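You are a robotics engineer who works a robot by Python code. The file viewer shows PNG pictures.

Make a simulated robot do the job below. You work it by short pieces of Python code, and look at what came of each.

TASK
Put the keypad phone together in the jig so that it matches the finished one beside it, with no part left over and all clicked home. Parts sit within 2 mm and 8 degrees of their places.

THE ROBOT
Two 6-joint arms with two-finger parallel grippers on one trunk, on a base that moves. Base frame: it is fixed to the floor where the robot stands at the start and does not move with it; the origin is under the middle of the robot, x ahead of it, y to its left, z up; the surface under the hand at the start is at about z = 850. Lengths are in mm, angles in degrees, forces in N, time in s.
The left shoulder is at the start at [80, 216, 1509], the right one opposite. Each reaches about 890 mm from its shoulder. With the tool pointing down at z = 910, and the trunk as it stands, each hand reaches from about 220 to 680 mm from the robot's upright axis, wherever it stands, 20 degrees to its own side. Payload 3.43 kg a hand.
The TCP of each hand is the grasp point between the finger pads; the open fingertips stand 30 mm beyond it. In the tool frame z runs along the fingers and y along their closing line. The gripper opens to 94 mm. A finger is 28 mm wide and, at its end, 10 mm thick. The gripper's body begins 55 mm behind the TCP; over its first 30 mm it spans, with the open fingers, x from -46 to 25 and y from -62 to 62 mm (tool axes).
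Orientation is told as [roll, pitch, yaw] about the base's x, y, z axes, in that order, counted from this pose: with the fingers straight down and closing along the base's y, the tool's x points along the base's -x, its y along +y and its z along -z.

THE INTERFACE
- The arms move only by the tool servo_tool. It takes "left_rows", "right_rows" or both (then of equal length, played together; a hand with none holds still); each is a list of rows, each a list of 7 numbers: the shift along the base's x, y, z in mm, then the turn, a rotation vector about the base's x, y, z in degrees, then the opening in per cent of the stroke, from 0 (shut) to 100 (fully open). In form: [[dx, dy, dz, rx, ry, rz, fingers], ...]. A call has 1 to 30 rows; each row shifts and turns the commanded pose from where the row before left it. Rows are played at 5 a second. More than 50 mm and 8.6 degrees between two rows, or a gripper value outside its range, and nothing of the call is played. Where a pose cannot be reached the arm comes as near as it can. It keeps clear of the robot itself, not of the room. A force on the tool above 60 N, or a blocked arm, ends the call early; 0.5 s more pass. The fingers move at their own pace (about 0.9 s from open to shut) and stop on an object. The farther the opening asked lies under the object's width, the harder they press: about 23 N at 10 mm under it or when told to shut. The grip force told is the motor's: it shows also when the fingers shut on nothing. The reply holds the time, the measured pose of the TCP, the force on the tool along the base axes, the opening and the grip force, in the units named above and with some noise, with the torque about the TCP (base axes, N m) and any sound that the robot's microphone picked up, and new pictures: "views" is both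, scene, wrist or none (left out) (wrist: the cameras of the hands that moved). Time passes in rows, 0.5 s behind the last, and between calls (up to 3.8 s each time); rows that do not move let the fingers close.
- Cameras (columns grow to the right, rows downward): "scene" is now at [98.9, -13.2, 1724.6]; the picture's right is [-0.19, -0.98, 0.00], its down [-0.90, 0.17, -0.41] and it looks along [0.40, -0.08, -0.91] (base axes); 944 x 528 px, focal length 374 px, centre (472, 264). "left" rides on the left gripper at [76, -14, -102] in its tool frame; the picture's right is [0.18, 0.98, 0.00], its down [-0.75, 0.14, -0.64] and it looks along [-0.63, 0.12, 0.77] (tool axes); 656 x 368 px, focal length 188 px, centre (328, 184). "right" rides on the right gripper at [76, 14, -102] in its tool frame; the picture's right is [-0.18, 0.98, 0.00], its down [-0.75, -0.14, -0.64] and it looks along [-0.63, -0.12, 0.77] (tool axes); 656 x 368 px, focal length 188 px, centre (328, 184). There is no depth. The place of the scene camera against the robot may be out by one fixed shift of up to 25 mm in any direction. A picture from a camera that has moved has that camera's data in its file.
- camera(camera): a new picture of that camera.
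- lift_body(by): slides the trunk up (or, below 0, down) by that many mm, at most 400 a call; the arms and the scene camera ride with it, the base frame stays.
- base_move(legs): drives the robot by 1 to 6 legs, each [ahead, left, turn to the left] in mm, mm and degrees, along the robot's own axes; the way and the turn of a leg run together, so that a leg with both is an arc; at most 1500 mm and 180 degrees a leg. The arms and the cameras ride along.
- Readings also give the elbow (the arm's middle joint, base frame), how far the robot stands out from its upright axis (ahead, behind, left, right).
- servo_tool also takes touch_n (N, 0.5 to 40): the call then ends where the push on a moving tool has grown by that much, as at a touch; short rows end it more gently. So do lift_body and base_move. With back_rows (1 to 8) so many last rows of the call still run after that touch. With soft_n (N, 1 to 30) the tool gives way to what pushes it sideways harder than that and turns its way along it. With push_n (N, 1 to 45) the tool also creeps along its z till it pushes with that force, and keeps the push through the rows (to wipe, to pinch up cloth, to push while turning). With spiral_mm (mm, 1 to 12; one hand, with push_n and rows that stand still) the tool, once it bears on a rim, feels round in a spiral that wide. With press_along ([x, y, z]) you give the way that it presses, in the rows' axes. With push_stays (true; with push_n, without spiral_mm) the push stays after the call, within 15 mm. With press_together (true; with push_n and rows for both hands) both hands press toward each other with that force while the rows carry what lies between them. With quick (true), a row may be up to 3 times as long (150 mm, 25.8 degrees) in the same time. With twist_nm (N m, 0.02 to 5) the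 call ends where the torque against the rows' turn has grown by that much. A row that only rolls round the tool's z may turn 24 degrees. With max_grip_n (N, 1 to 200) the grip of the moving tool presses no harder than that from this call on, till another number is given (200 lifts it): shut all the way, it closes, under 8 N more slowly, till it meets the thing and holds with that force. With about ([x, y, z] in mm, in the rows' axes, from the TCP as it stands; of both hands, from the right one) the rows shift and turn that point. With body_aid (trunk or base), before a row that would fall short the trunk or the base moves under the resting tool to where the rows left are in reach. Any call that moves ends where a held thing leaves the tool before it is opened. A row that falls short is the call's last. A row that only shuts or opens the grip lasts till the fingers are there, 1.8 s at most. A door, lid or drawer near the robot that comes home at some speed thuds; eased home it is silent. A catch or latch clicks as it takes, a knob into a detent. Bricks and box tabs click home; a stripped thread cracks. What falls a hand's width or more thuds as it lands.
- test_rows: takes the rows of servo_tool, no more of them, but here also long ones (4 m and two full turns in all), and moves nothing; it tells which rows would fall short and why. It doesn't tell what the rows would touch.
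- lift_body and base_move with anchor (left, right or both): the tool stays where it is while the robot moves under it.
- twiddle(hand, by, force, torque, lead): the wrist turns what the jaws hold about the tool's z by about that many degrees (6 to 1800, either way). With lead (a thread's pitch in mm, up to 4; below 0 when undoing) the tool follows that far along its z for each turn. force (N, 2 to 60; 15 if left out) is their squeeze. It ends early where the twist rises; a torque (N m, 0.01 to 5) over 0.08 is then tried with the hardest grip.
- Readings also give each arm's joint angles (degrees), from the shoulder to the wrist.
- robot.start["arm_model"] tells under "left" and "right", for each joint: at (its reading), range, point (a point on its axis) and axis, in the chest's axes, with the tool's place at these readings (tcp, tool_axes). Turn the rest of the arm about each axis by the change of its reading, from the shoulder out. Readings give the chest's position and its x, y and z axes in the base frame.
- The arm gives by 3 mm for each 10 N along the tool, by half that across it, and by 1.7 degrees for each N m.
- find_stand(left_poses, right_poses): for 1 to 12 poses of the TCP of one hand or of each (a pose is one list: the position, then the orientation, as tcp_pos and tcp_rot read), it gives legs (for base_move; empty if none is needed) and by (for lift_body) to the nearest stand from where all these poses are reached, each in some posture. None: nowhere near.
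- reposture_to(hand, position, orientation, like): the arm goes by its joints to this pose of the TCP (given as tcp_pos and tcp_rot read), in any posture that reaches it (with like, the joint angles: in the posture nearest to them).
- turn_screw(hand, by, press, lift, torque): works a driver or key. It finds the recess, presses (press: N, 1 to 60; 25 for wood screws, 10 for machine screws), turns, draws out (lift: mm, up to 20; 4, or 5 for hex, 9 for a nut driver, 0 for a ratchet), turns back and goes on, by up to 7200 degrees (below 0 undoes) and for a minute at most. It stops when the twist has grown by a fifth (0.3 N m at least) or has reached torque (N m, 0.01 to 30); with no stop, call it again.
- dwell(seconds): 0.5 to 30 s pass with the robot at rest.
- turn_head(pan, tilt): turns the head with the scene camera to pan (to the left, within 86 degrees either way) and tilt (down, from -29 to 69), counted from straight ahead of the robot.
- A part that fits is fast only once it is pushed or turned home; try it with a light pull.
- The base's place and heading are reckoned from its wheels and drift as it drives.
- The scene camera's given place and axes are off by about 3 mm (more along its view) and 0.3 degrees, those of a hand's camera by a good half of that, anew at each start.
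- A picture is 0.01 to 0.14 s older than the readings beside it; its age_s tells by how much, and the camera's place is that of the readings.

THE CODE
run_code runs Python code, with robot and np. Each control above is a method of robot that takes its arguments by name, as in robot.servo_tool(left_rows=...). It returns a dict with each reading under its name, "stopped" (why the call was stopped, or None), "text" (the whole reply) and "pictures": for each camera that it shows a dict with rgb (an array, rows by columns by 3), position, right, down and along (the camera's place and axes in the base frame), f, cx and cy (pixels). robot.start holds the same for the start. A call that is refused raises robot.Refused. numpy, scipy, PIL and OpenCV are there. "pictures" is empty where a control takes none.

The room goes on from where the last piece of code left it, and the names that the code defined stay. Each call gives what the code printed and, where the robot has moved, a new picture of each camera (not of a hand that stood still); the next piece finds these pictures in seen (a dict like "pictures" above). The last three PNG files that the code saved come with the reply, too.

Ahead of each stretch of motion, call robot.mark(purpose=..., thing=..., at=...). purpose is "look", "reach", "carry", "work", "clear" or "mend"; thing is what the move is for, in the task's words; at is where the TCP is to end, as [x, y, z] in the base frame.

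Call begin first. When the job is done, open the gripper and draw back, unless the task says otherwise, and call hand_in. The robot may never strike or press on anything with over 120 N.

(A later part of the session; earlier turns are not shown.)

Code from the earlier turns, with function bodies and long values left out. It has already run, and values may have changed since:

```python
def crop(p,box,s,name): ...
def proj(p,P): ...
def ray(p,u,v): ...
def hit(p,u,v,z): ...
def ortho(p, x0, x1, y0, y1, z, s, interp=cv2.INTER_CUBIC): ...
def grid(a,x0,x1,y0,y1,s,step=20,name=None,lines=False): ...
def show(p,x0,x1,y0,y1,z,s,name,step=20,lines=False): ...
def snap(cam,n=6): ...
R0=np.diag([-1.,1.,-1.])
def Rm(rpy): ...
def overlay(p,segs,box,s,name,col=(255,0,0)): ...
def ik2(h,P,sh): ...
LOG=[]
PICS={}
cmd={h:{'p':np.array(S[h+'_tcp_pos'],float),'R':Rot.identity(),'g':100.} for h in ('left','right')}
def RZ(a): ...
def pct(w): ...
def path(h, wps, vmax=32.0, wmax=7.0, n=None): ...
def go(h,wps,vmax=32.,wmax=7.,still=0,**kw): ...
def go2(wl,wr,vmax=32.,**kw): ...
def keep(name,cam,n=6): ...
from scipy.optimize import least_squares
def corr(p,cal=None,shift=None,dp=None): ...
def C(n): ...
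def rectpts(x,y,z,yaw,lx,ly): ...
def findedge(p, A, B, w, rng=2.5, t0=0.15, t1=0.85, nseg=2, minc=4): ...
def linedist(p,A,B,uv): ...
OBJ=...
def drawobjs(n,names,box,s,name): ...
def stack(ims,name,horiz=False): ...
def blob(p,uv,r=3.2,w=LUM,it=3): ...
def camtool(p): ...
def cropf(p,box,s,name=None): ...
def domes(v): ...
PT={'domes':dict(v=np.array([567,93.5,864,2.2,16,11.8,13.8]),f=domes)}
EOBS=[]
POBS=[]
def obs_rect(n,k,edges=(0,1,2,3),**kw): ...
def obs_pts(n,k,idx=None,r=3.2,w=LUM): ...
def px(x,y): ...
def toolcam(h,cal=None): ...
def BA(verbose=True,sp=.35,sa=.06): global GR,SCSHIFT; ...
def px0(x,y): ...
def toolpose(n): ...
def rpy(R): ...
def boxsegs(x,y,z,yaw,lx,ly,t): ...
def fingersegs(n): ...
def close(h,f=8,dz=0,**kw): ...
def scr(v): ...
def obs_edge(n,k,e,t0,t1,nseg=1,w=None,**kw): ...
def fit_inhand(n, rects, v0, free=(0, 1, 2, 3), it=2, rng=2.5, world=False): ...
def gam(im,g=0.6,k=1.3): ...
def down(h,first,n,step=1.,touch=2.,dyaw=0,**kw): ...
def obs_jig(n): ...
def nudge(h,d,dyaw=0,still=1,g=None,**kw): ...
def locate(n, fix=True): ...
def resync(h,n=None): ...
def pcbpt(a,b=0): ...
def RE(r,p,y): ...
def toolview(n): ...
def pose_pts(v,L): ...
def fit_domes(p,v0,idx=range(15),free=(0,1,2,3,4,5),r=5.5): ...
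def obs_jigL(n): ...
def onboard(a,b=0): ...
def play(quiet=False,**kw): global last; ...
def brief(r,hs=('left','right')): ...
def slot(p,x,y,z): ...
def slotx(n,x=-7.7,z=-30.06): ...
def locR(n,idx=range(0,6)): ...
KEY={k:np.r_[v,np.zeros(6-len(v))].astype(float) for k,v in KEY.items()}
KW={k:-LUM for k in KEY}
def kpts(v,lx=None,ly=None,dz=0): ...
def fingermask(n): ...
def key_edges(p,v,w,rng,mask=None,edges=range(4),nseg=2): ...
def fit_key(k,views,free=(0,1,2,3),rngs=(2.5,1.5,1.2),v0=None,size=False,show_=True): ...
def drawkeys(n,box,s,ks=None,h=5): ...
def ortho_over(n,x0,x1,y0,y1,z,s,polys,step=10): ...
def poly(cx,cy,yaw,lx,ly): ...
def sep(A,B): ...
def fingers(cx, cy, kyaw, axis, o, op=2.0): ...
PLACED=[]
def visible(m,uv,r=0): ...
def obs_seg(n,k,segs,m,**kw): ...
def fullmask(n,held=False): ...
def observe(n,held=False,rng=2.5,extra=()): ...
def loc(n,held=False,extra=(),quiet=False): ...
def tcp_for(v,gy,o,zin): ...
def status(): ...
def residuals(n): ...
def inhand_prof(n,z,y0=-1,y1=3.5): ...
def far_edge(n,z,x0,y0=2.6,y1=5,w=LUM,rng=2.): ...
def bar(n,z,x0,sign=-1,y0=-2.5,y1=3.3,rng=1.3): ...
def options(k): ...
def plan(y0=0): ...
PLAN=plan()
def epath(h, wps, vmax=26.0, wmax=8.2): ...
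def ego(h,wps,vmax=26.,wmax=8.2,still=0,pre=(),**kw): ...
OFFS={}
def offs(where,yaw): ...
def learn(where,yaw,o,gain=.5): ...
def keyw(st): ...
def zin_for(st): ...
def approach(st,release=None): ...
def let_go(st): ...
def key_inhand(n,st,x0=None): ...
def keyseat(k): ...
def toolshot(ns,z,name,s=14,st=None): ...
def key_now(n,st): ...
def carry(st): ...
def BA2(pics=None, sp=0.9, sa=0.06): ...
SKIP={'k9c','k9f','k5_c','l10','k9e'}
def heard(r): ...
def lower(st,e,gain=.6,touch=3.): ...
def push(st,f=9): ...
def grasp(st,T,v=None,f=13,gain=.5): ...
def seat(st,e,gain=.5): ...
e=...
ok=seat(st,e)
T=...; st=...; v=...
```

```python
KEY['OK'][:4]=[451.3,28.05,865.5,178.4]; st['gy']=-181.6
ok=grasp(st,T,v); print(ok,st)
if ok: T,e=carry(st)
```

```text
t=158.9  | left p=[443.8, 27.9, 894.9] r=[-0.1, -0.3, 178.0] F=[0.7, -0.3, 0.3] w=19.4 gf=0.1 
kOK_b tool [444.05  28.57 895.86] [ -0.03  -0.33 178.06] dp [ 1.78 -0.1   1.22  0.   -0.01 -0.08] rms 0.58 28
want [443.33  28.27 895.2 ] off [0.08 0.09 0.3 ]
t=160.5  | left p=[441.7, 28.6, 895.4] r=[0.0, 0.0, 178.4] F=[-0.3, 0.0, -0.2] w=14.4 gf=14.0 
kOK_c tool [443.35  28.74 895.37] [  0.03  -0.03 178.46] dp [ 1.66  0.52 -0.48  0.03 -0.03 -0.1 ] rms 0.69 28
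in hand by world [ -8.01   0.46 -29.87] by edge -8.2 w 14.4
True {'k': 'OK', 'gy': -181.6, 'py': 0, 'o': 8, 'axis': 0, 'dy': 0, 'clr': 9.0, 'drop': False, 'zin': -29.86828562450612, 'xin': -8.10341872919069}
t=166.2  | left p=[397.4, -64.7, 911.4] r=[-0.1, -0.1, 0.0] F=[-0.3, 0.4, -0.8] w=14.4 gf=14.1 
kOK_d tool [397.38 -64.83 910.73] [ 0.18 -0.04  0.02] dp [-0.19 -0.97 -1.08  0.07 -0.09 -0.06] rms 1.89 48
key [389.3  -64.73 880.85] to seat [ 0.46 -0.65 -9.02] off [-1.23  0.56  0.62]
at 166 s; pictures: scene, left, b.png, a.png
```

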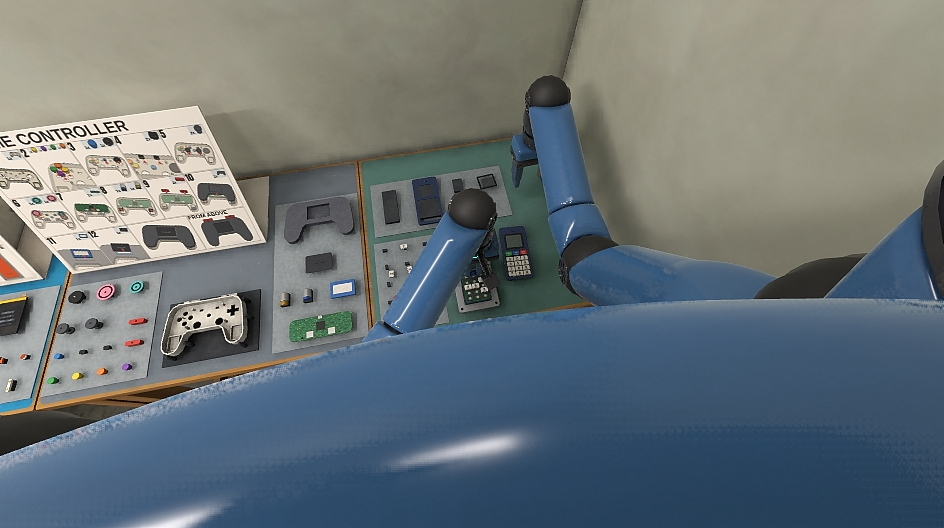

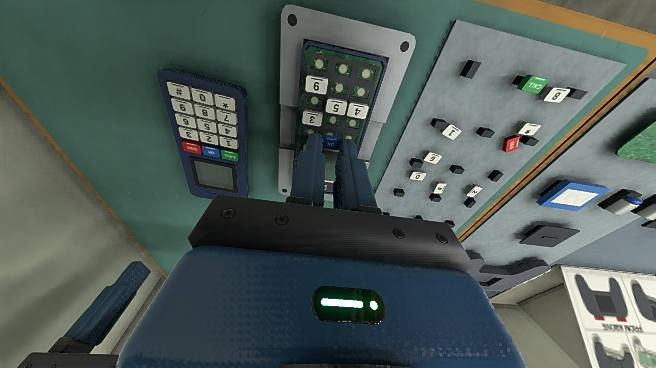

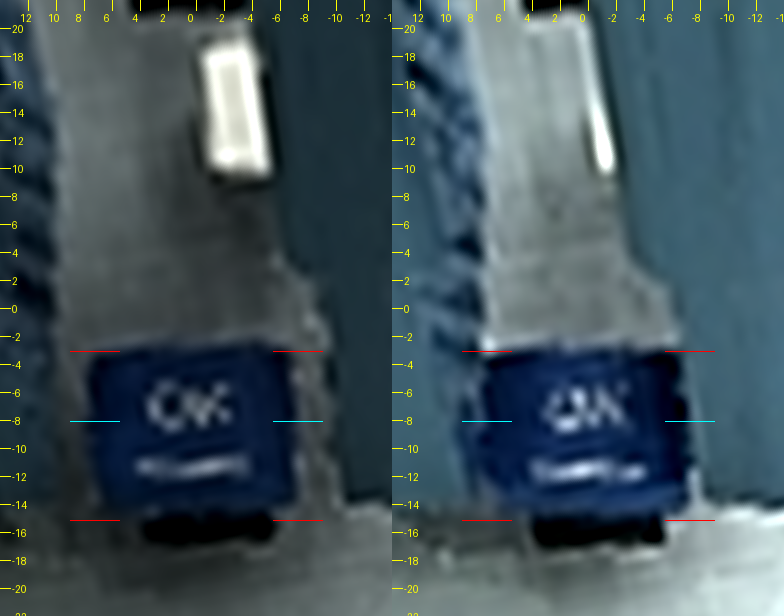

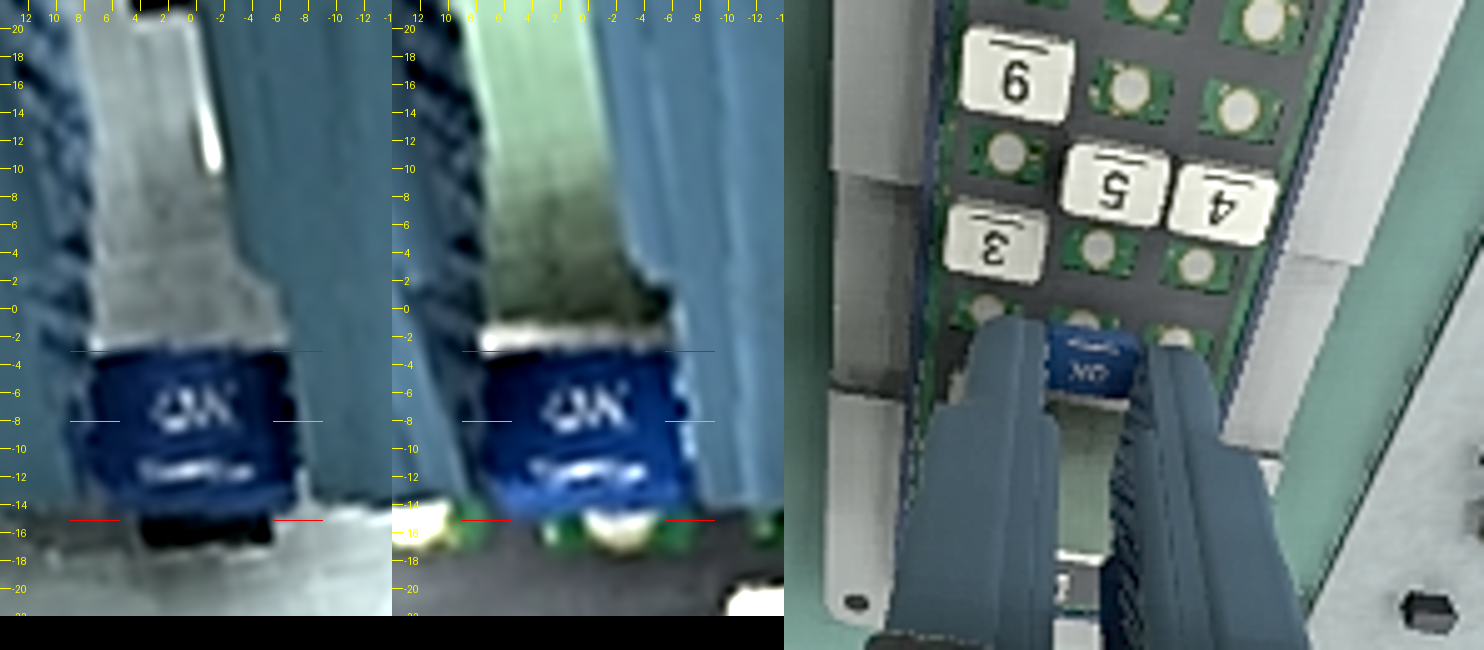

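```python
st['xin']=-7.87; residuals('kOK_d')
SKIP|={n for n in PICS if n.endswith('_c') or n.endswith('_b') or n.endswith('_e')}
BA2(); T,e=key_now('kOK_d',st); residuals('kOK_d')
for k in PLACED: fit_key(k,['kOK_d'],free=(0,1,3),v0=keyseat(k),rngs=(1.5,1.2)); print('   seat',keyseat(k).round(2))
```

```text
{('kmat', 1): [0.07, 0.06, 0.06, 0.03, -0.0], ('kmat', 2): [-0.08, -0.05, -0.11, 0.02, -0.03, -0.03, -0.02, -0.04], ('kmat', 3): [0.05, 0.04, 0.08, 0.06, 0.04, 0.09, 0.12], ('jig', 1): [0.62, 0.67, 0.84], ('jig', 3): [-0.06, -0.02], ('jig', 2): [-0.31, -0.21, -0.16], ('dj', 3): [0.33, 0.02], ('dj', 4): [0.14, -0.11], ('dj', 8): [0.06, 0.03], ('dj', 9): [0.34, -0.29], ('dj', 10): [0.09, -0.26], ('dj', 12): [0.25, -0.33], ('dj', 13): [0.08, -0.41], ('dj', 14): [-0.08, -0.31], ('screws', 2): [-0.79, 0.34], ('screws', 3): [-0.35, 0.33]}
kmat [408.95  74.06 850.87  -0.08 215.41 141.54]
jig [392.67 -65.18 862.49  -0.08 157.9   87.78]
dspj [419.8  -65.22 869.32   0.04  33.88  38.01]
[339.76 -65.64 866.29   0.28  16.54  12.01  14.04] [392.77 -65.21 862.42  -0.1  143.95  74.  ] [-0.56  0.55 -2.24 -0.09 -0.22  0.19]
kOK_d tool [397.14 -64.73 911.07] [ 0.12 -0.    0.01] dp [-0.36 -0.76 -0.67  0.01 -0.05 -0.07] rms 0.93 48
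key [389.27 -64.67 881.2 ] to seat [ 0.49 -0.72 -9.36] off [-1.47  0.66  0.97]
{('kmat', 1): [0.03, 0.0, 0.02, -0.03, -0.05], ('kmat', 2): [-0.1, -0.07, -0.13, 0.01, -0.04, -0.03, -0.02, -0.03], ('kmat', 3): [-0.01, -0.01, 0.04, 0.03, 0.01, 0.07, 0.1], ('jig', 1): [0.3, 0.12, 0.21], ('jig', 3): [-0.02, 0.01], ('jig', 2): [-0.03, 0.0, 0.02], ('dj', 3): [0.25, 0.01], ('dj', 4): [0.12, -0.11], ('dj', 8): [0.08, 0.1], ('dj', 9): [0.21, -0.18], ('dj', 10): [0.03, -0.14], ('dj', 12): [0.09, -0.14], ('dj', 13): [-0.01, -0.19], ('dj', 14): [-0.08, -0.07], ('screws', 2): [-0.26, 0.27], ('screws', 3): [-0.18, 0.26]}
9 [351.95 -82.02 871.84   1.     0.     0.  ] [] n 8 med 0.03
   seat [351.84 -82.08 871.84   0.28   0.     0.  ]
5 [363.97 -65.51 871.84   0.45   0.     0.  ] [] n 8 med 0.0
   seat [363.76 -65.52 871.84   0.28   0.     0.  ]
4 [363.96 -48.89 871.84  -0.29   0.     0.  ] [] n 8 med 0.02
   seat [363.68 -49.02 871.84   0.28   0.     0.  ]
3 [375.99 -82.01 871.84  -0.34   0.     0.  ] [] n 8 med 0.02
   seat [375.84 -81.96 871.84   0.28   0.     0.  ]
at 166 s; pictures: none, as the robot has not moved
```

```python
BOARD=('dj','dspj')
def bshift(P,b):
    c=np.array([393.,-65.4,0]); return RZ(b[2]).apply(np.asarray(P)-c)+c+[b[0],b[1],0]
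def locate(n,fix=True):
    E=[o for o in EOBS if o[0]==n]; Pn=[o for o in POBS if o[0]==n]; K=PICS[n].get('kobs',[])
    RP_={k:rectpts(*OBJ[k]['v']) for k in {o[1] for o in E}}; PP={k:PT[k]['f'](PT[k]['v']) for k in {o[1] for o in Pn}}; KP={k:kpts(keyseat(k)) for k in {o[0] for o in K}}
    def res(x):
        p=corr(PICS[n],dp=x[:6]); b=x[6:]
        Q={k:(bshift(q,b) if k in BOARD else q) for k,q in list(RP_.items())+list(PP.items())}; KQ={k:bshift(q,b) for k,q in KP.items()}
        r=[linedist(p,Q[k][e],Q[k][(e+1)%4],uv)/.2 for _,k,e,uv in E]+[a for _,k,i,uv in Pn for a in (proj(p,Q[k][i])-uv)/(.12 if k=='dj' else .2)]+[linedist(p,KQ[k][e],KQ[k][(e+1)%4],uv)/.25 for k,e,uv in K]
        return np.r_[r,x/([.8]*3+[.06]*3+[.3,.3,.2])]
    s=least_squares(res,np.zeros(9),loss='soft_l1'); PICS[n]['dp']=s.x[:6]; PICS[n]['bs']=s.x[6:]
    T,R=toolpose(n); print(n,'tool',T.round(2),rpy(R).round(2),'board',s.x[6:].round(2),'rms',np.sqrt((s.fun[:-9]**2).mean()).round(2),len(s.fun)-9)
    return T,R
def observe_keys(n,held,rng):
    p=C(n); m=fullmask(n,held); K=[]
    for k in PLACED:
        if KW[k] is not None and len(k)>1: continue
        v=keyseat(k); d=v[:3]-p['position']
        if d@p['along']<40 or np.hypot(d[0],d[1])/-d[2]>.9 or np.linalg.norm(v[:2]-toolpose(n)[0][:2])<20: continue
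        q=kpts(v)
        for e in range(4):
            if all(visible(m,proj(p,q[e]+(q[(e+1)%4]-q[e])*t),2) for t in (.1,.5,.9)):
                K+=[(k,e,uv) for uv in findedge(p,q[e],q[(e+1)%4],KW[k],rng=rng,t0=.15,t1=.85,nseg=1,minc=8)]
    PICS[n]['kobs']=K
def loc(n,held=False,extra=()):
    import io,contextlib
    with contextlib.redirect_stdout(io.StringIO()):
        PICS[n]['kobs']=[]; observe(n,held,3.2,extra); locate(n)
    observe(n,held,1.6,extra); observe_keys(n,held,1.0); return locate(n)
def key_now(n,st):
    T,R=loc(n,True); P=T+R@R0@[st['xin'],0,st['zin']]; e=bshift(keyseat(st['k'])[:3],PICS[n]['bs'])-P
    print('key',P.round(2),'to seat',e.round(2),'off',(T-cmd['left']['p']).round(2)); return T,e
T,e=key_now('kOK_d',st)
ok=seat(st,e); print(ok,PLACED)
if ok:
    r=let_go(st); st=PLAN[4]; KEY['7']=fit_key('7',['kOK_a','kOK_b'],free=(0,1,3),rngs=(2,1.3)); st['gy']=KEY['7'][3]; T,v=approach(st)
```

```text
kOK_d tool [397.23 -64.78 911.23] [0.1  0.02 0.03] board [ 0.21 -0.17 -0.12] rms 0.51 63
key [389.35 -64.74 881.37] to seat [ 0.61 -0.82 -9.53] off [-1.38  0.61  1.13]
t=169.4 stopped in row 13 (left hand): the force on the tool changed by as muc | left p=[398.5, -64.4, 902.0] r=[-0.1, 0.0, -0.1] F=[-0.1, 0.4, 0.5] w=14.4 gf=12.9 
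kOK_e tool [397.69 -64.72 901.67] [ 0.09 -0.03 -0.02] board [ 0.23  0.26 -0.35] rms 0.57 59
key [389.84 -64.67 871.8 ] to seat [ 0.15 -0.45  0.04] off [-1.23  1.08 -0.33]
t=171.1 stopped in row 6 (left hand): the force on the tool changed by as much | left p=[398.5, -64.7, 901.5] r=[-0.1, 0.0, -0.1] F=[-0.1, 0.6, 1.8] w=14.4 gf=13.3 HEARD: SNAP
True ['9', '5', '4', '3', 'OK']
t=171.9  | left p=[397.6, -64.7, 901.5] r=[-0.1, 0.0, -0.1] F=[-0.1, 0.3, -0.6] w=17.9 gf=0.1 
7 [491.    75.51 865.5    4.45   0.     0.  ] [] n 16 med 0.12
t=174.4  | left p=[481.7, 74.5, 906.2] r=[-0.1, 0.0, 4.4] F=[-0.2, -0.6, -0.6] w=24.1 gf=0.1 
k7_a tool [481.82  74.75 906.72] [ 0.15 -0.06  4.54] board [ 0.04  0.   -0.03] rms 0.35 20
off [-0.86  0.79 -0.41]
7 [492.89  75.24 865.5    8.9    0.     0.  ] [] n 4 med 0.14
   was [491.    75.51 865.5    4.45   0.     0.  ]
at 174 s; pictures: scene, left, a.png
```

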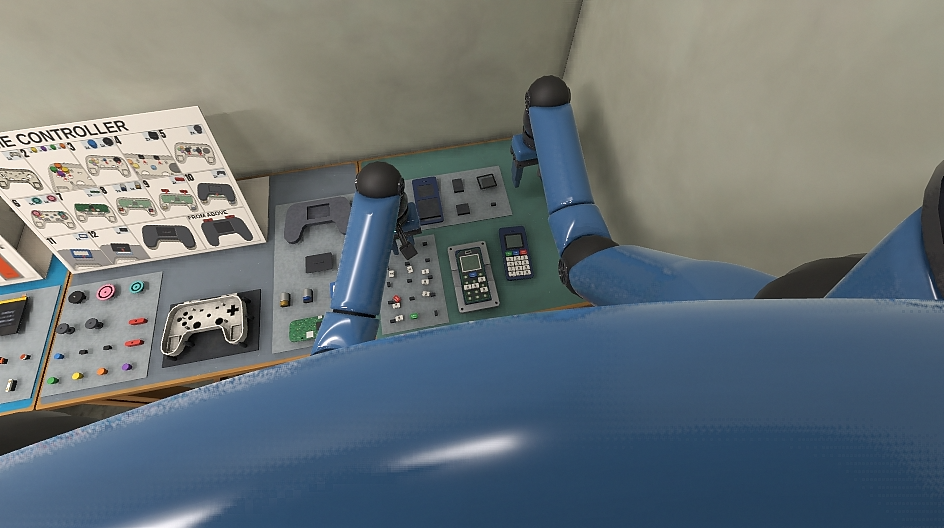

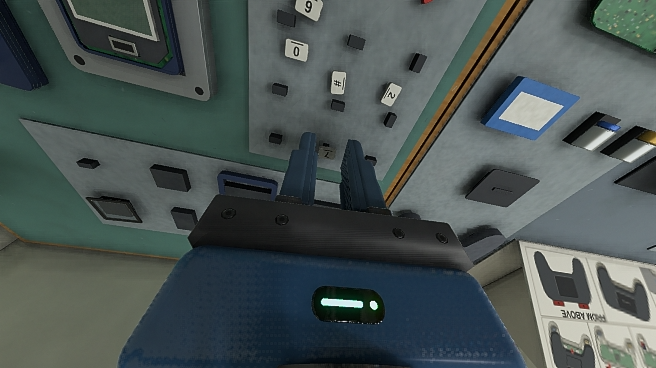

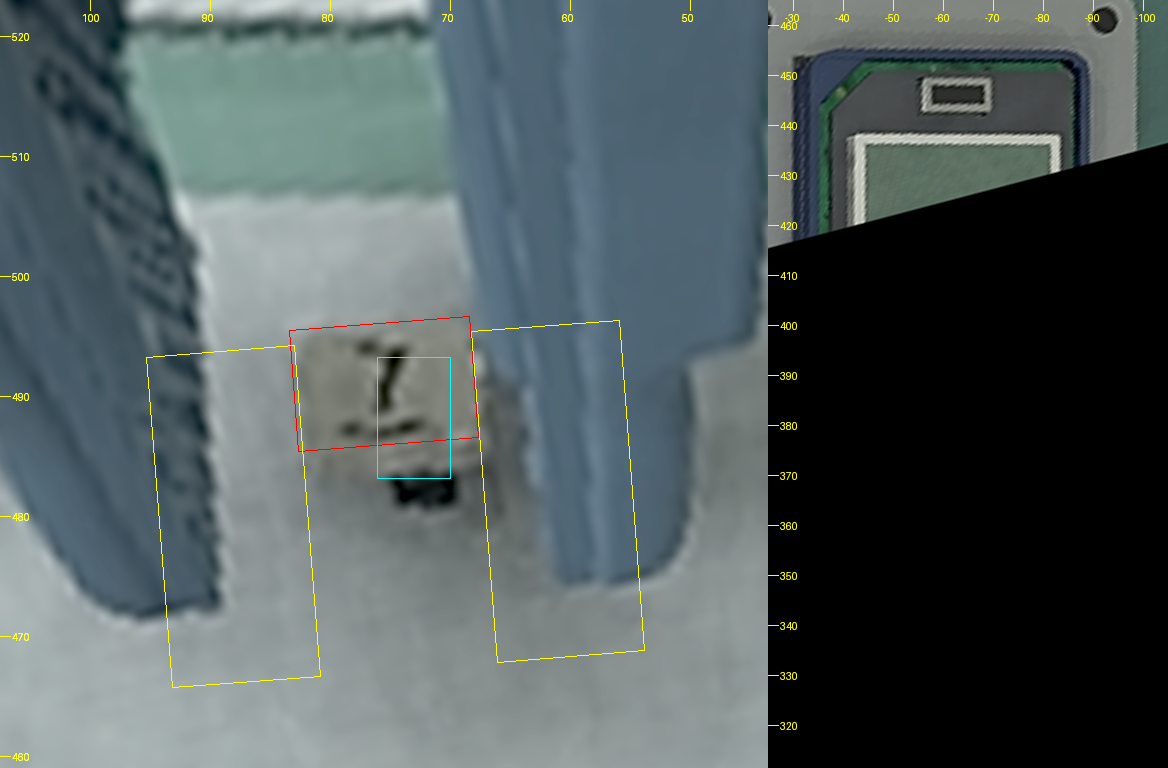

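```python
KEY['7'][0]=491.1; st['o']=-9.8
ok=grasp(st,T,None); print(ok,st)
if ok: T,e=carry(st)
```

```text
t=176.2  | left p=[482.7, 74.7, 896.0] r=[0.0, 0.0, 4.4] F=[-0.2, 0.0, 0.7] w=19.0 gf=0.0 
k7_b tool [481.28  74.93 895.14] [0.13 0.02 4.53] board [ 0.07  0.   -0.04] rms 0.25 20
want [481.33  74.75 895.2 ] off [-0.8   1.   -0.24]
t=177.4  | left p=[481.9, 74.7, 894.5] r=[0.0, 0.0, 4.5] F=[-0.5, -0.5, 0.8] w=14.1 gf=12.2 
k7_c tool [481.14  74.32 894.56] [0.16 0.05 4.53] board [ 0.09 -0.   -0.04] rms 0.27 20
in hand by world [ 10.05   0.32 -29.05] by edge 11.53 w 14.1
True {'k': '7', 'gy': np.float64(4.446283335363065), 'py': 0, 'o': -9.8, 'axis': 0, 'dy': 0, 'clr': 9.0, 'drop': False, 'zin': -29.049534473546686, 'xin': 10.050891095401706}
t=180.3  | left p=[339.1, -48.6, 909.0] r=[0.0, -0.1, 0.2] F=[-0.5, -0.1, 0.2] w=14.1 gf=11.8 
k7_d tool [340.38 -49.53 908.47] [ 0.09 -0.14  0.16] board [-0.13  0.49 -0.15] rms 0.26 22
key [350.5  -49.46 879.44] to seat [ 1.09  0.98 -7.6 ] off [-2.29  0.26 -0.82]
at 180 s; pictures: scene, left, b.png, a.png
```

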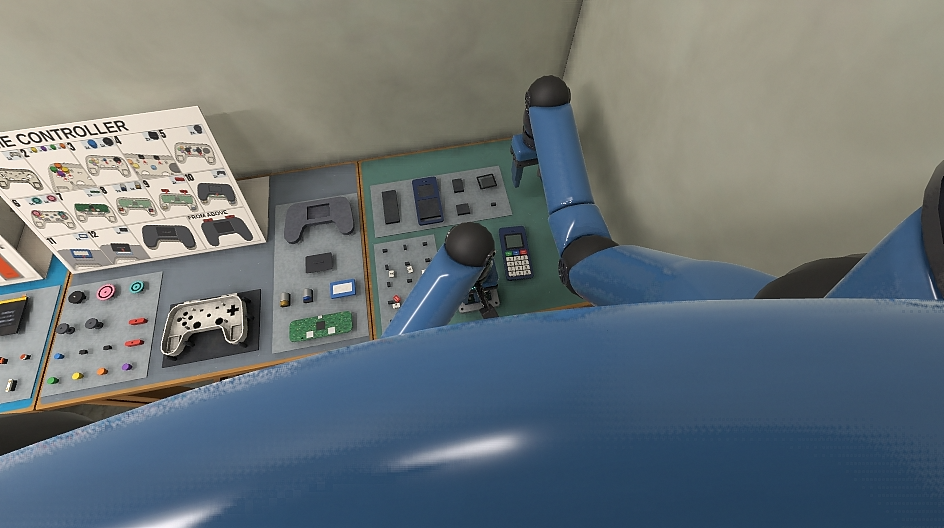

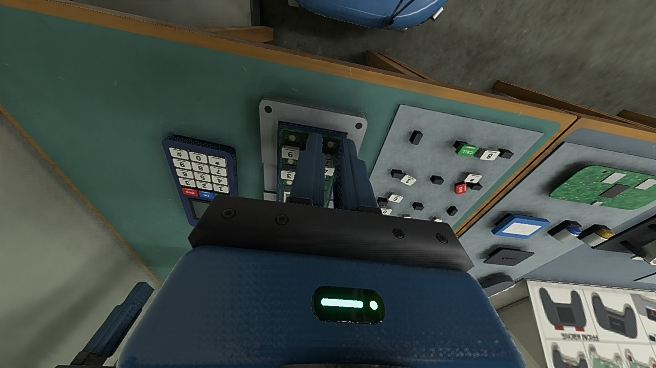

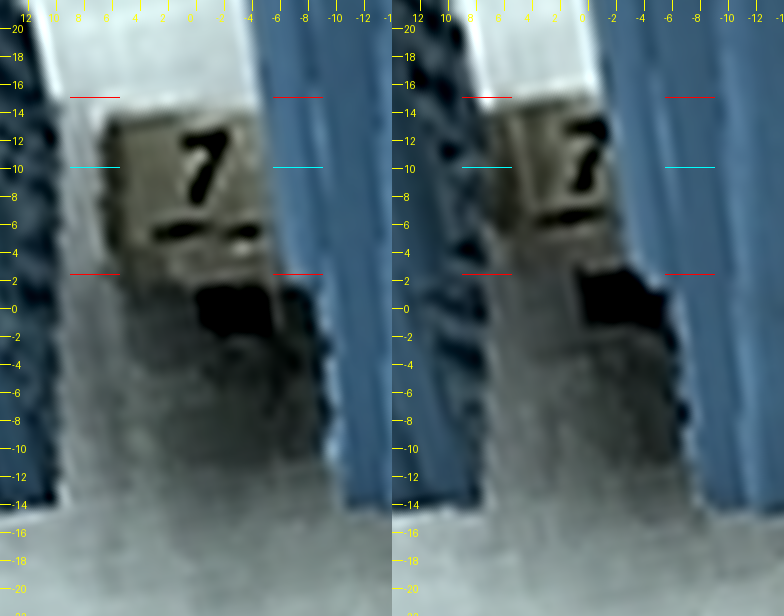

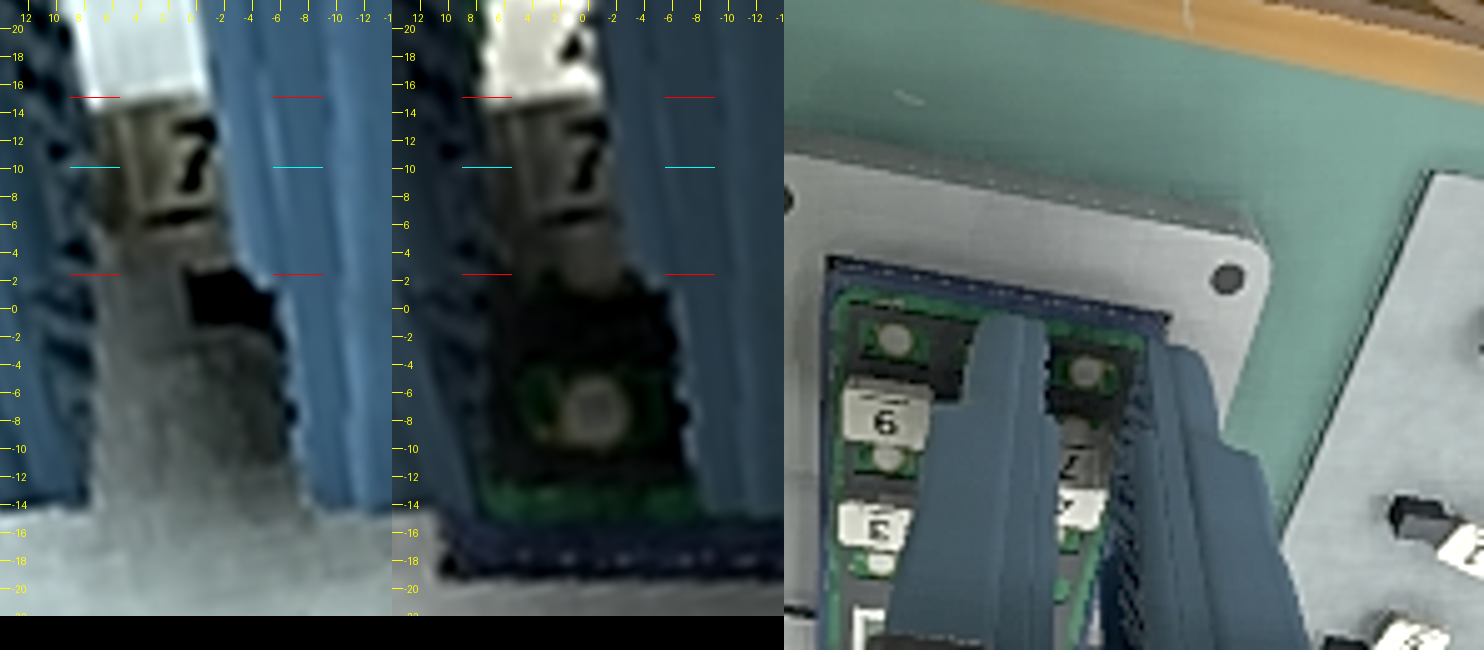

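```python
st['xin']=10.15; e[0]-=.1
ok=seat(st,e,.7); print(ok,PLACED)
if ok:
    r=let_go(st)
    for k in ('#','2','0','6'): KEY[k]=fit_key(k,['k7_a','k9a','kOK_a'] if k!='6' else ['k9a','k3_d'],free=(0,1,3),rngs=(1.5,1.2))
    PLAN=plan(0)
```

```text
t=183.0 stopped in row 11 (left hand): the force on the tool changed by as muc | left p=[341.9, -47.9, 902.0] r=[0.1, -0.1, 0.2] F=[-0.2, 0.7, 1.1] w=14.1 gf=13.0 
k7_e tool [341.89 -48.17 901.21] [ 0.08 -0.19  0.17] board [-0.2   0.28 -0.35] rms 0.38 23
key [352.14 -48.09 872.2 ] to seat [-0.56 -0.45 -0.36] off [-1.47  0.94 -0.79]
t=185.1 stopped in row 7 (left hand): the force on the tool changed by as much | left p=[341.6, -48.2, 899.8] r=[0.1, -0.1, 0.2] F=[-0.9, 1.2, 3.0] w=14.1 gf=12.0 HEARD: SNAP
True ['9', '5', '4', '3', 'OK', '7']
t=186.1  | left p=[341.6, -48.7, 899.6] r=[0.0, -0.1, 0.2] F=[-1.1, 0.1, 1.1] w=22.9 gf=0.2 
# [434.95  69.37 857.4  -80.59   0.     0.  ] [] n 23 med 0.11
2 [432.46 110.85 857.4   83.23   0.     0.  ] [] n 24 med 0.07
0 [423.09  36.46 857.4    1.55   0.     0.  ] [] n 20 med 0.1
6 [399.42  40.2  857.4   -8.21   0.     0.  ] [] n 16 med 0.08
cost 10.05
{'k': '#', 'gy': 9.4, 'py': 90, 'o': -4.0, 'axis': 1, 'dy': 0, 'clr': 2.5, 'drop': True}
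{'k': 'CALL', 'gy': 89.8, 'py': 90, 'o': 7.0, 'axis': 1, 'dy': 0, 'clr': 9.0, 'drop': False}
{'k': '8', 'gy': 95.8, 'py': 90, 'o': -8.0, 'axis': 1, 'dy': 0, 'clr': 3.3, 'drop': True}
{'k': '1', 'gy': 73.8, 'py': 90, 'o': 6.0, 'axis': 1, 'dy': 0, 'clr': 2.7, 'drop': True}
{'k': '2', 'gy': 86.2, 'py': 0, 'o': -12.0, 'axis': 0, 'dy': 3, 'clr': 2.4, 'drop': True}
{'k': '*', 'gy': 2.4, 'py': 0, 'o': -10.0, 'axis': 0, 'dy': 0, 'clr': 2.7, 'drop': False}
{'k': '6', 'gy': -8.2, 'py': 0, 'o': -10.0, 'axis': 0, 'dy': 0, 'clr': 2.8, 'drop': True}
{'k': 'END', 'gy': -58.5, 'py': 0, 'o': 1.0, 'axis': 0, 'dy': -3, 'clr': 2.8, 'drop': True}
{'k': '0', 'gy': 1.6, 'py': 0, 'o': 5.0, 'axis': 0, 'dy': 0, 'clr': 2.8, 'drop': True}
at 186 s; pictures: scene, left
```

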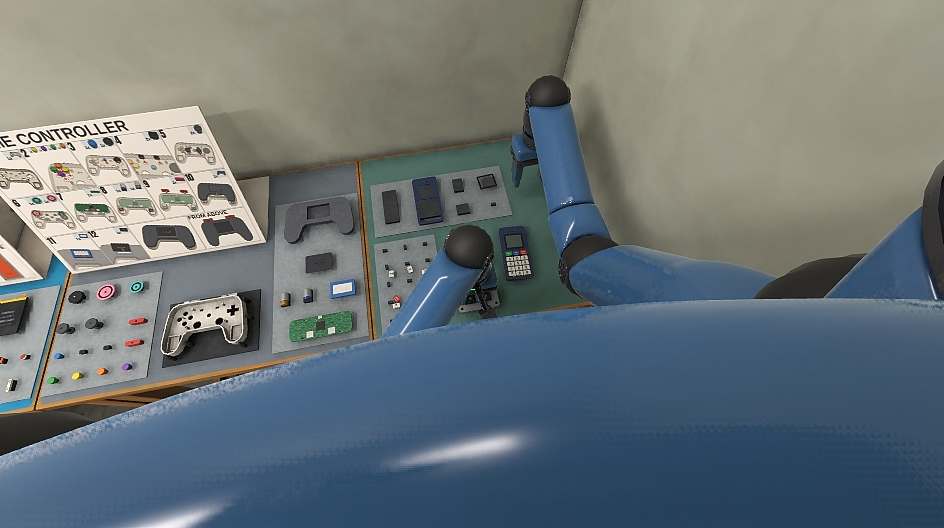

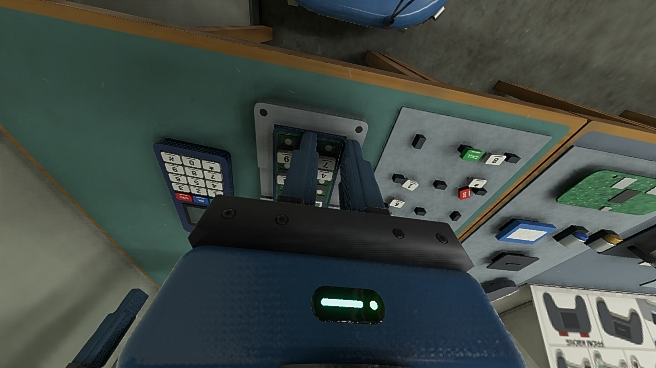

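```python
import inspect
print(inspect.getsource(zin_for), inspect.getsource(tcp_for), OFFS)
st=PLAN[0]; T,v=approach(st)
```

```text
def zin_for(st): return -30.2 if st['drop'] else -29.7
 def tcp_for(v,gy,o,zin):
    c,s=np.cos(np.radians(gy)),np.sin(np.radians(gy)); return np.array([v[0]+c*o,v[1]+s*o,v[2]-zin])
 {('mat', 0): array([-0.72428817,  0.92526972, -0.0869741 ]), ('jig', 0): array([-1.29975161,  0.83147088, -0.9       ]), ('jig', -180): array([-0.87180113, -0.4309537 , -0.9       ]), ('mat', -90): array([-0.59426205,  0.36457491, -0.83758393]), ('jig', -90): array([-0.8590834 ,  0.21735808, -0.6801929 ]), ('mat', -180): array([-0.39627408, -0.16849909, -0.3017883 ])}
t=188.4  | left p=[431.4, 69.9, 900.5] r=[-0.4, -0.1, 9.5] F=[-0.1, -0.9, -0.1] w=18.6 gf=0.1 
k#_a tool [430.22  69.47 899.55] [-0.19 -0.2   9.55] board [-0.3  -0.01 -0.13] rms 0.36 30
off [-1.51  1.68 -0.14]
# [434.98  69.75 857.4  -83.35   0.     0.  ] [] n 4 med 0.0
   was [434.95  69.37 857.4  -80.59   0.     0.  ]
at 188 s; pictures: scene, left, a.png
```

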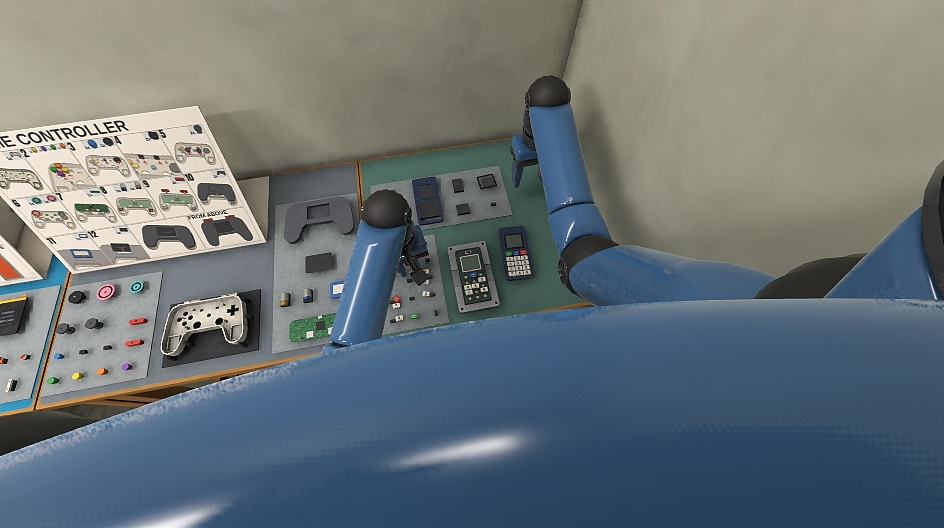

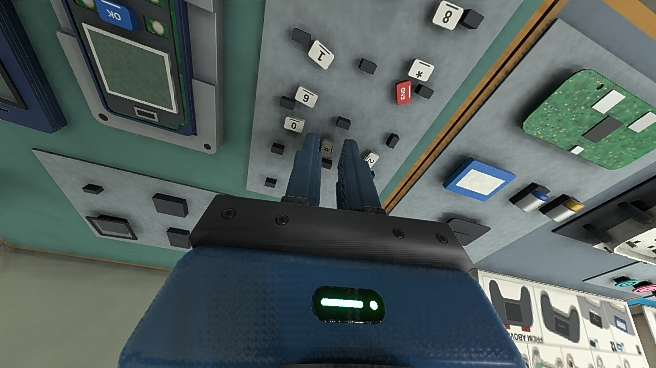

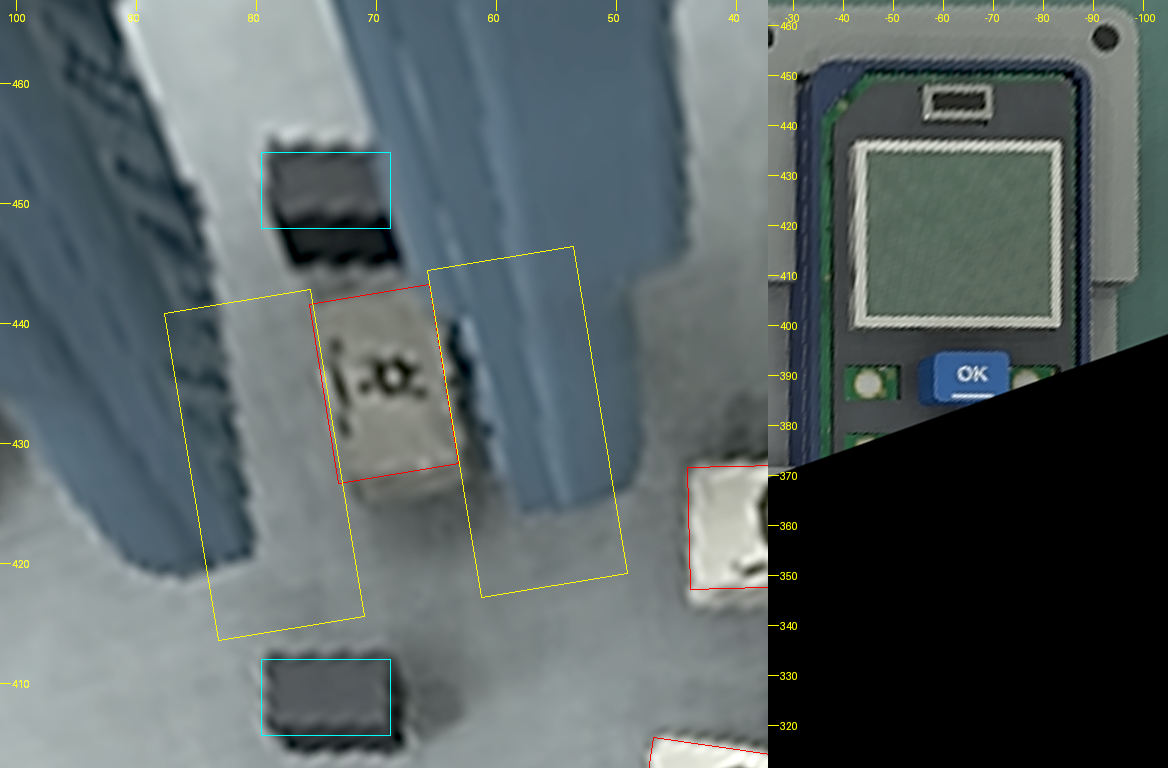

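```python
for k in PLACED:
    try:
        T_,R_=toolpose('k%s_c'%k); q=(R_@R0).T@(KEY[k][:3]-T_)
    except Exception as ex: print(k,ex); continue
    out=[]
    for n in PICS:
        if n.startswith('k%s_'%k) and n[-1] not in 'abc' and 'dp' in PICS[n]:
            T2,R2=toolpose(n); P=T2+R2@R0@[q[0],0,q[2]]; out.append((n,(keyseat(k)[:3]-P).round(2)))
    print(k,q.round(2),out)
for kw,r in LOG[-14:]:
    print(round(r.get('time',0),1) if 'time' in r else '', {k:v for k,v in kw.items() if 'rows' not in k}, r['stopped'], np.round(r['left_tcp_pos'],2), np.round(r['left_force'],1), r['left_gripper_width'], heard(r))
```

```text
9 'k9_c'
5 [  9.08  -0.84 -29.49] [('k5_d', array([ 1.03, -0.16, -6.67])), ('k5_e', array([0.1 , 0.45, 0.24]))]
4 [  6.82   0.69 -29.03] [('k4_d', array([ 0.42, -0.17, -7.19])), ('k4_e', array([ 0.11, -0.04, -0.04]))]
3 [ 11.09   0.58 -29.87] [('k3_d', array([ 0.21,  0.09, -7.29])), ('k3_e', array([-0.52,  0.27, -0.27]))]
OK [ -8.01   0.46 -29.87] [('kOK_d', array([ 0.55, -0.66, -9.53])), ('kOK_e', array([ 0.06, -0.72,  0.04]))]
7 [ 10.05   0.32 -29.05] [('k7_d', array([ 1.18,  0.38, -7.6 ])), ('k7_e', array([-0.35, -0.98, -0.36]))]
 {'touch_n': 4} None [443.8  27.9 894.9] [ 0.7 -0.3  0.3] 19.4 False
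 {'max_grip_n': 13} None [441.7  28.6 895.4] [-0.3  0.  -0.2] 14.4 False
 {} None [397.4 -64.7 911.4] [-0.3  0.4 -0.8] 14.4 False
 {'touch_n': 3.0} stopped in row 13 (left hand): the force on the tool changed by as much as was asked; the commanded pose now lies on the row's line, as far along as the tool got [398.5 -64.4 902. ] [-0.1  0.4  0.5] 14.4 False
 {'touch_n': 9} stopped in row 6 (left hand): the force on the tool changed by as much as was asked; the commanded pose now lies on the row's line, as far along as the tool got [398.5 -64.7 901.5] [-0.1  0.6  1.8] 14.4 True
 {} None [397.6 -64.7 901.5] [-0.1  0.3 -0.6] 17.9 False
 {} None [481.7  74.5 906.2] [-0.2 -0.6 -0.6] 24.1 False
 {'touch_n': 4} None [482.7  74.7 896. ] [-0.2  0.   0.7] 19.0 False
 {'max_grip_n': 13} None [481.9  74.7 894.5] [-0.5 -0.5  0.8] 14.1 False
 {} None [339.1 -48.6 909. ] [-0.5 -0.1  0.2] 14.1 False
 {'touch_n': 3.0} stopped in row 11 (left hand): the force on the tool changed by as much as was asked; the commanded pose now lies on the row's line, as far along as the tool got [341.9 -47.9 902. ] [-0.2  0.7  1.1] 14.1 False
 {'touch_n': 9} stopped in row 7 (left hand): the force on the tool changed by as much as was asked; the commanded pose now lies on the row's line, as far along as the tool got [341.6 -48.2 899.8] [-0.9  1.2  3. ] 14.1 True
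 {} None [341.6 -48.7 899.6] [-1.1  0.1  1.1] 22.9 False
 {} None [431.4  69.9 900.5] [-0.1 -0.9 -0.1] 18.6 False
at 188 s; pictures: none, as the robot has not moved
```

```python
def zin_for(st): return -30.3 if st['drop'] else -29.7
ok=grasp(st,T,None); print(ok,st)
```

```text
t=190.2  | left p=[430.5, 69.2, 887.1] r=[-0.4, -0.1, 9.5] F=[-0.4, 0.3, -0.7] w=13.6 gf=0.0 
k#_b tool [430.76  68.69 887.39] [-0.19 -0.15  9.53] board [-0.22  0.02 -0.17] rms 0.31 30
want [431.01  68.72 887.7 ] off [-1.36  1.28 -0.43]
t=191.4  | left p=[430.7, 69.2, 886.9] r=[-0.4, -0.1, 9.5] F=[0.4, 0.5, -0.1] w=9.5 gf=12.5 
k#_c tool [431.04  68.72 887.24] [-0.15 -0.1   9.53] board [-0.21  0.04 -0.17] rms 0.31 30
in hand by world [  3.92   0.08 -29.84] by edge 2.49 w 9.5
True {'k': '#', 'gy': 9.4, 'py': 90, 'o': -4.0, 'axis': 1, 'dy': 0, 'clr': 2.5, 'drop': True, 'zin': -29.842284228595094, 'xin': 3.9191941692531915}
at 191 s; pictures: scene, left, b.png
```

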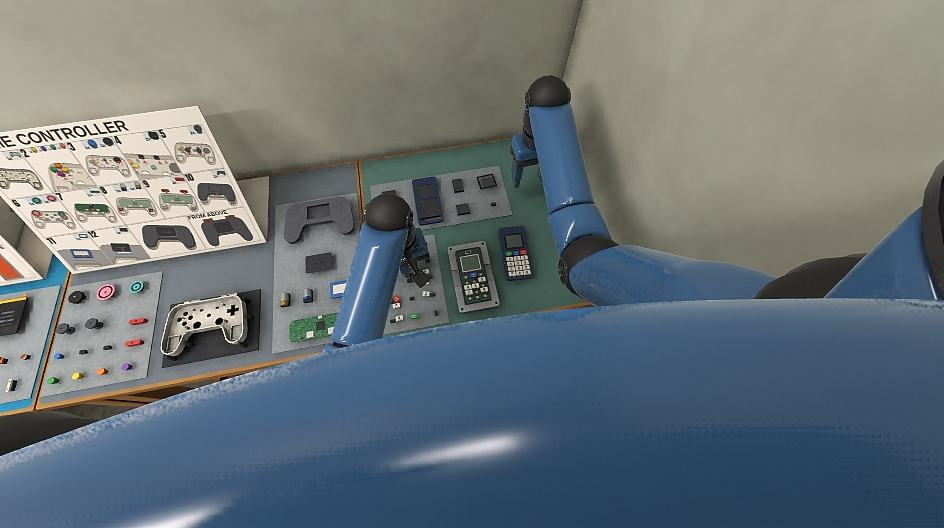

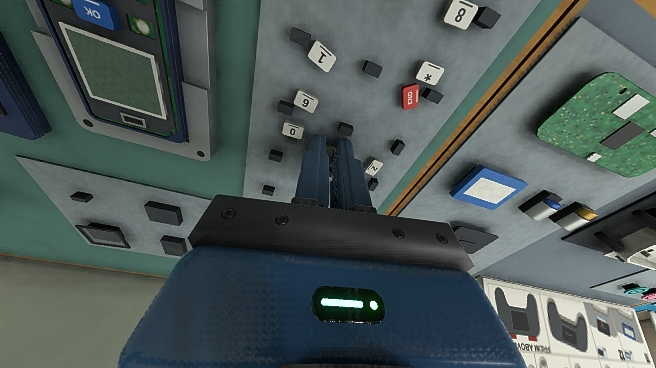

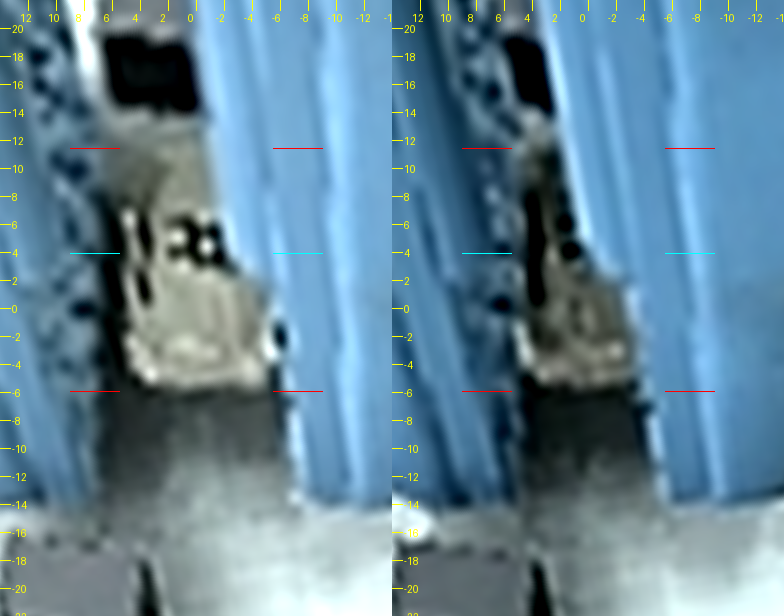

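```python
st['xin']=4.05
OFFS[('jig',90)]=np.array([-1.6,0.8,-0.8])
T,e=carry(st)
```

```text
t=194.7  | left p=[339.0, -86.8, 910.5] r=[-0.1, -0.1, 90.0] F=[-0.5, -0.4, 0.4] w=9.5 gf=13.0 
k#_d tool [339.53 -87.02 909.45] [-0.21 -0.13 90.1 ] board [-0.35 -0.03 -0.1 ] rms 8.69 31
key [339.63 -82.9  879.62] to seat [-0.17  0.83 -7.78] off [-1.93 -0.04 -0.53]
at 195 s; pictures: scene, left, a.png
```

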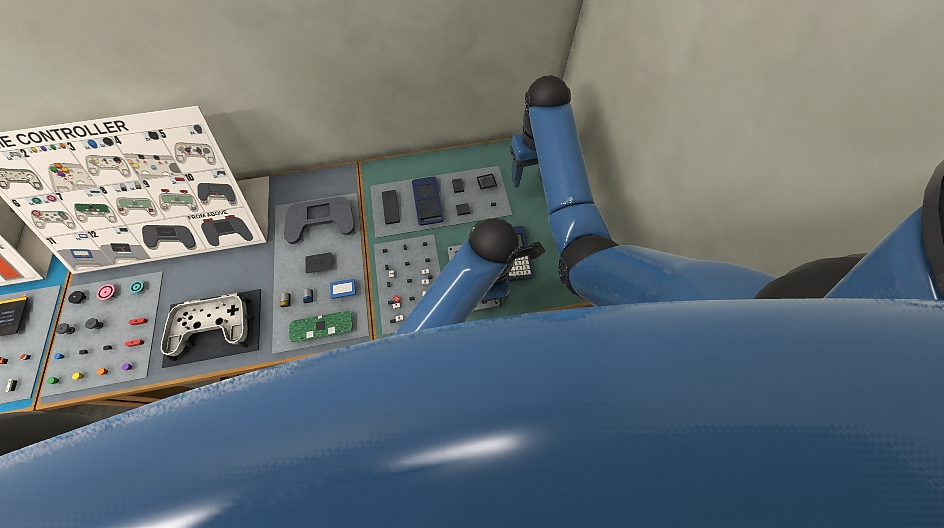

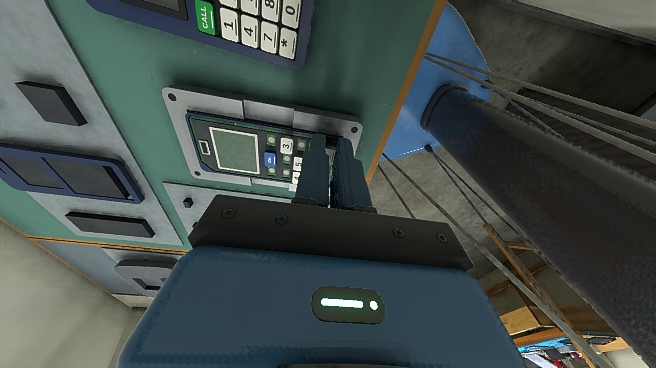

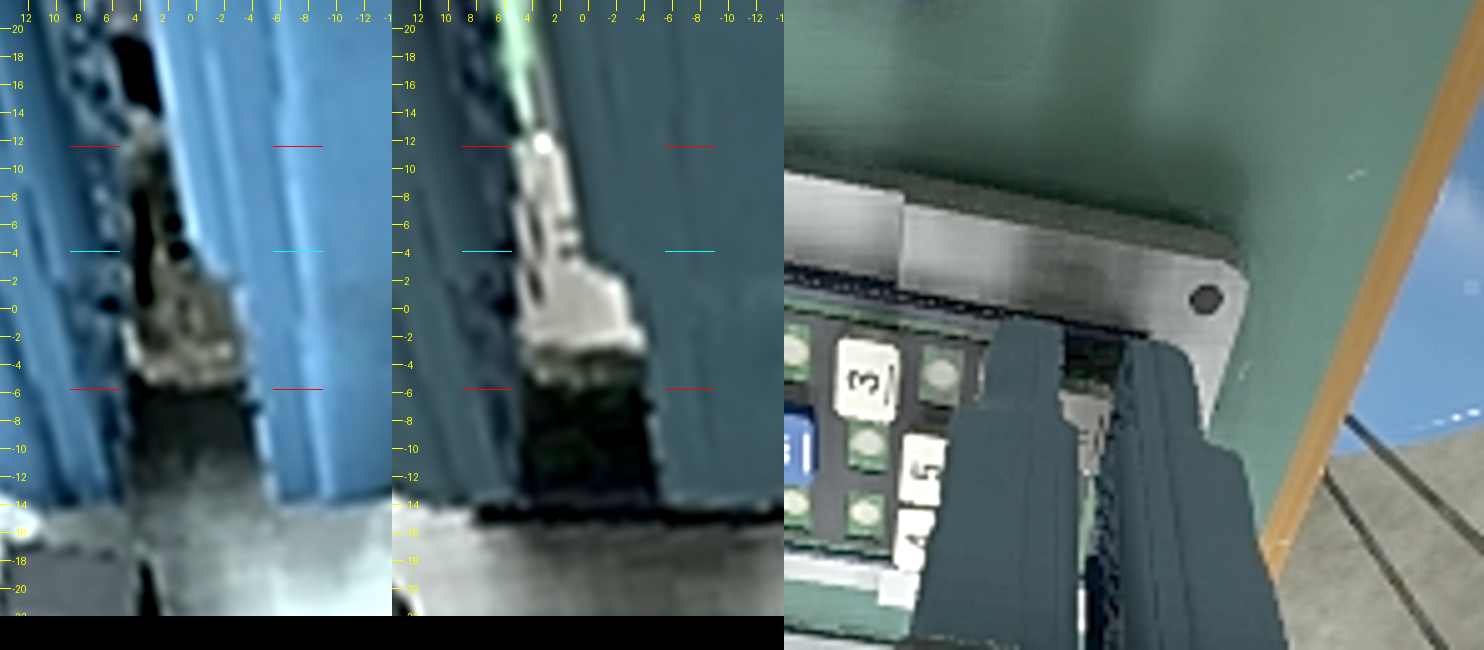

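```python
n='k#_d'
residuals(n)
print(PICS[n]['kobs'])
gam(show(C(n),315,480,-120,-15,866.3,7,None,10),.8,1.1).save('a.png')
```

```text
{('kmat', 1): [0.03, 0.01, 0.05, 0.01], ('dspj', 0): [0.3, 0.33], ('dspj', 1): [-0.07, -0.02], ('dspj', 2): [-0.38, -0.31], ('dspj', 3): [0.22, 0.26], ('jig', 3): [0.07, 0.0], ('jig', 0): [0.12, 0.1, 0.02], ('dj', 2): [-0.44, -0.09], ('dj', 4): [-0.69, 5.72], ('screws', 0): [0.05, -0.01], ('screws', 1): [0.19, -0.06], ('screws', 2): [0.06, 0.04]}
[('3', 0, array([280.73499647, 144.6758032 ])), ('3', 1, array([286.43480943, 138.37295251])), ('3', 2, array([292.81976454, 146.6024859 ])), ('3', 3, array([285.90045799, 153.77769895]))]
at 195 s; pictures: a.png
```

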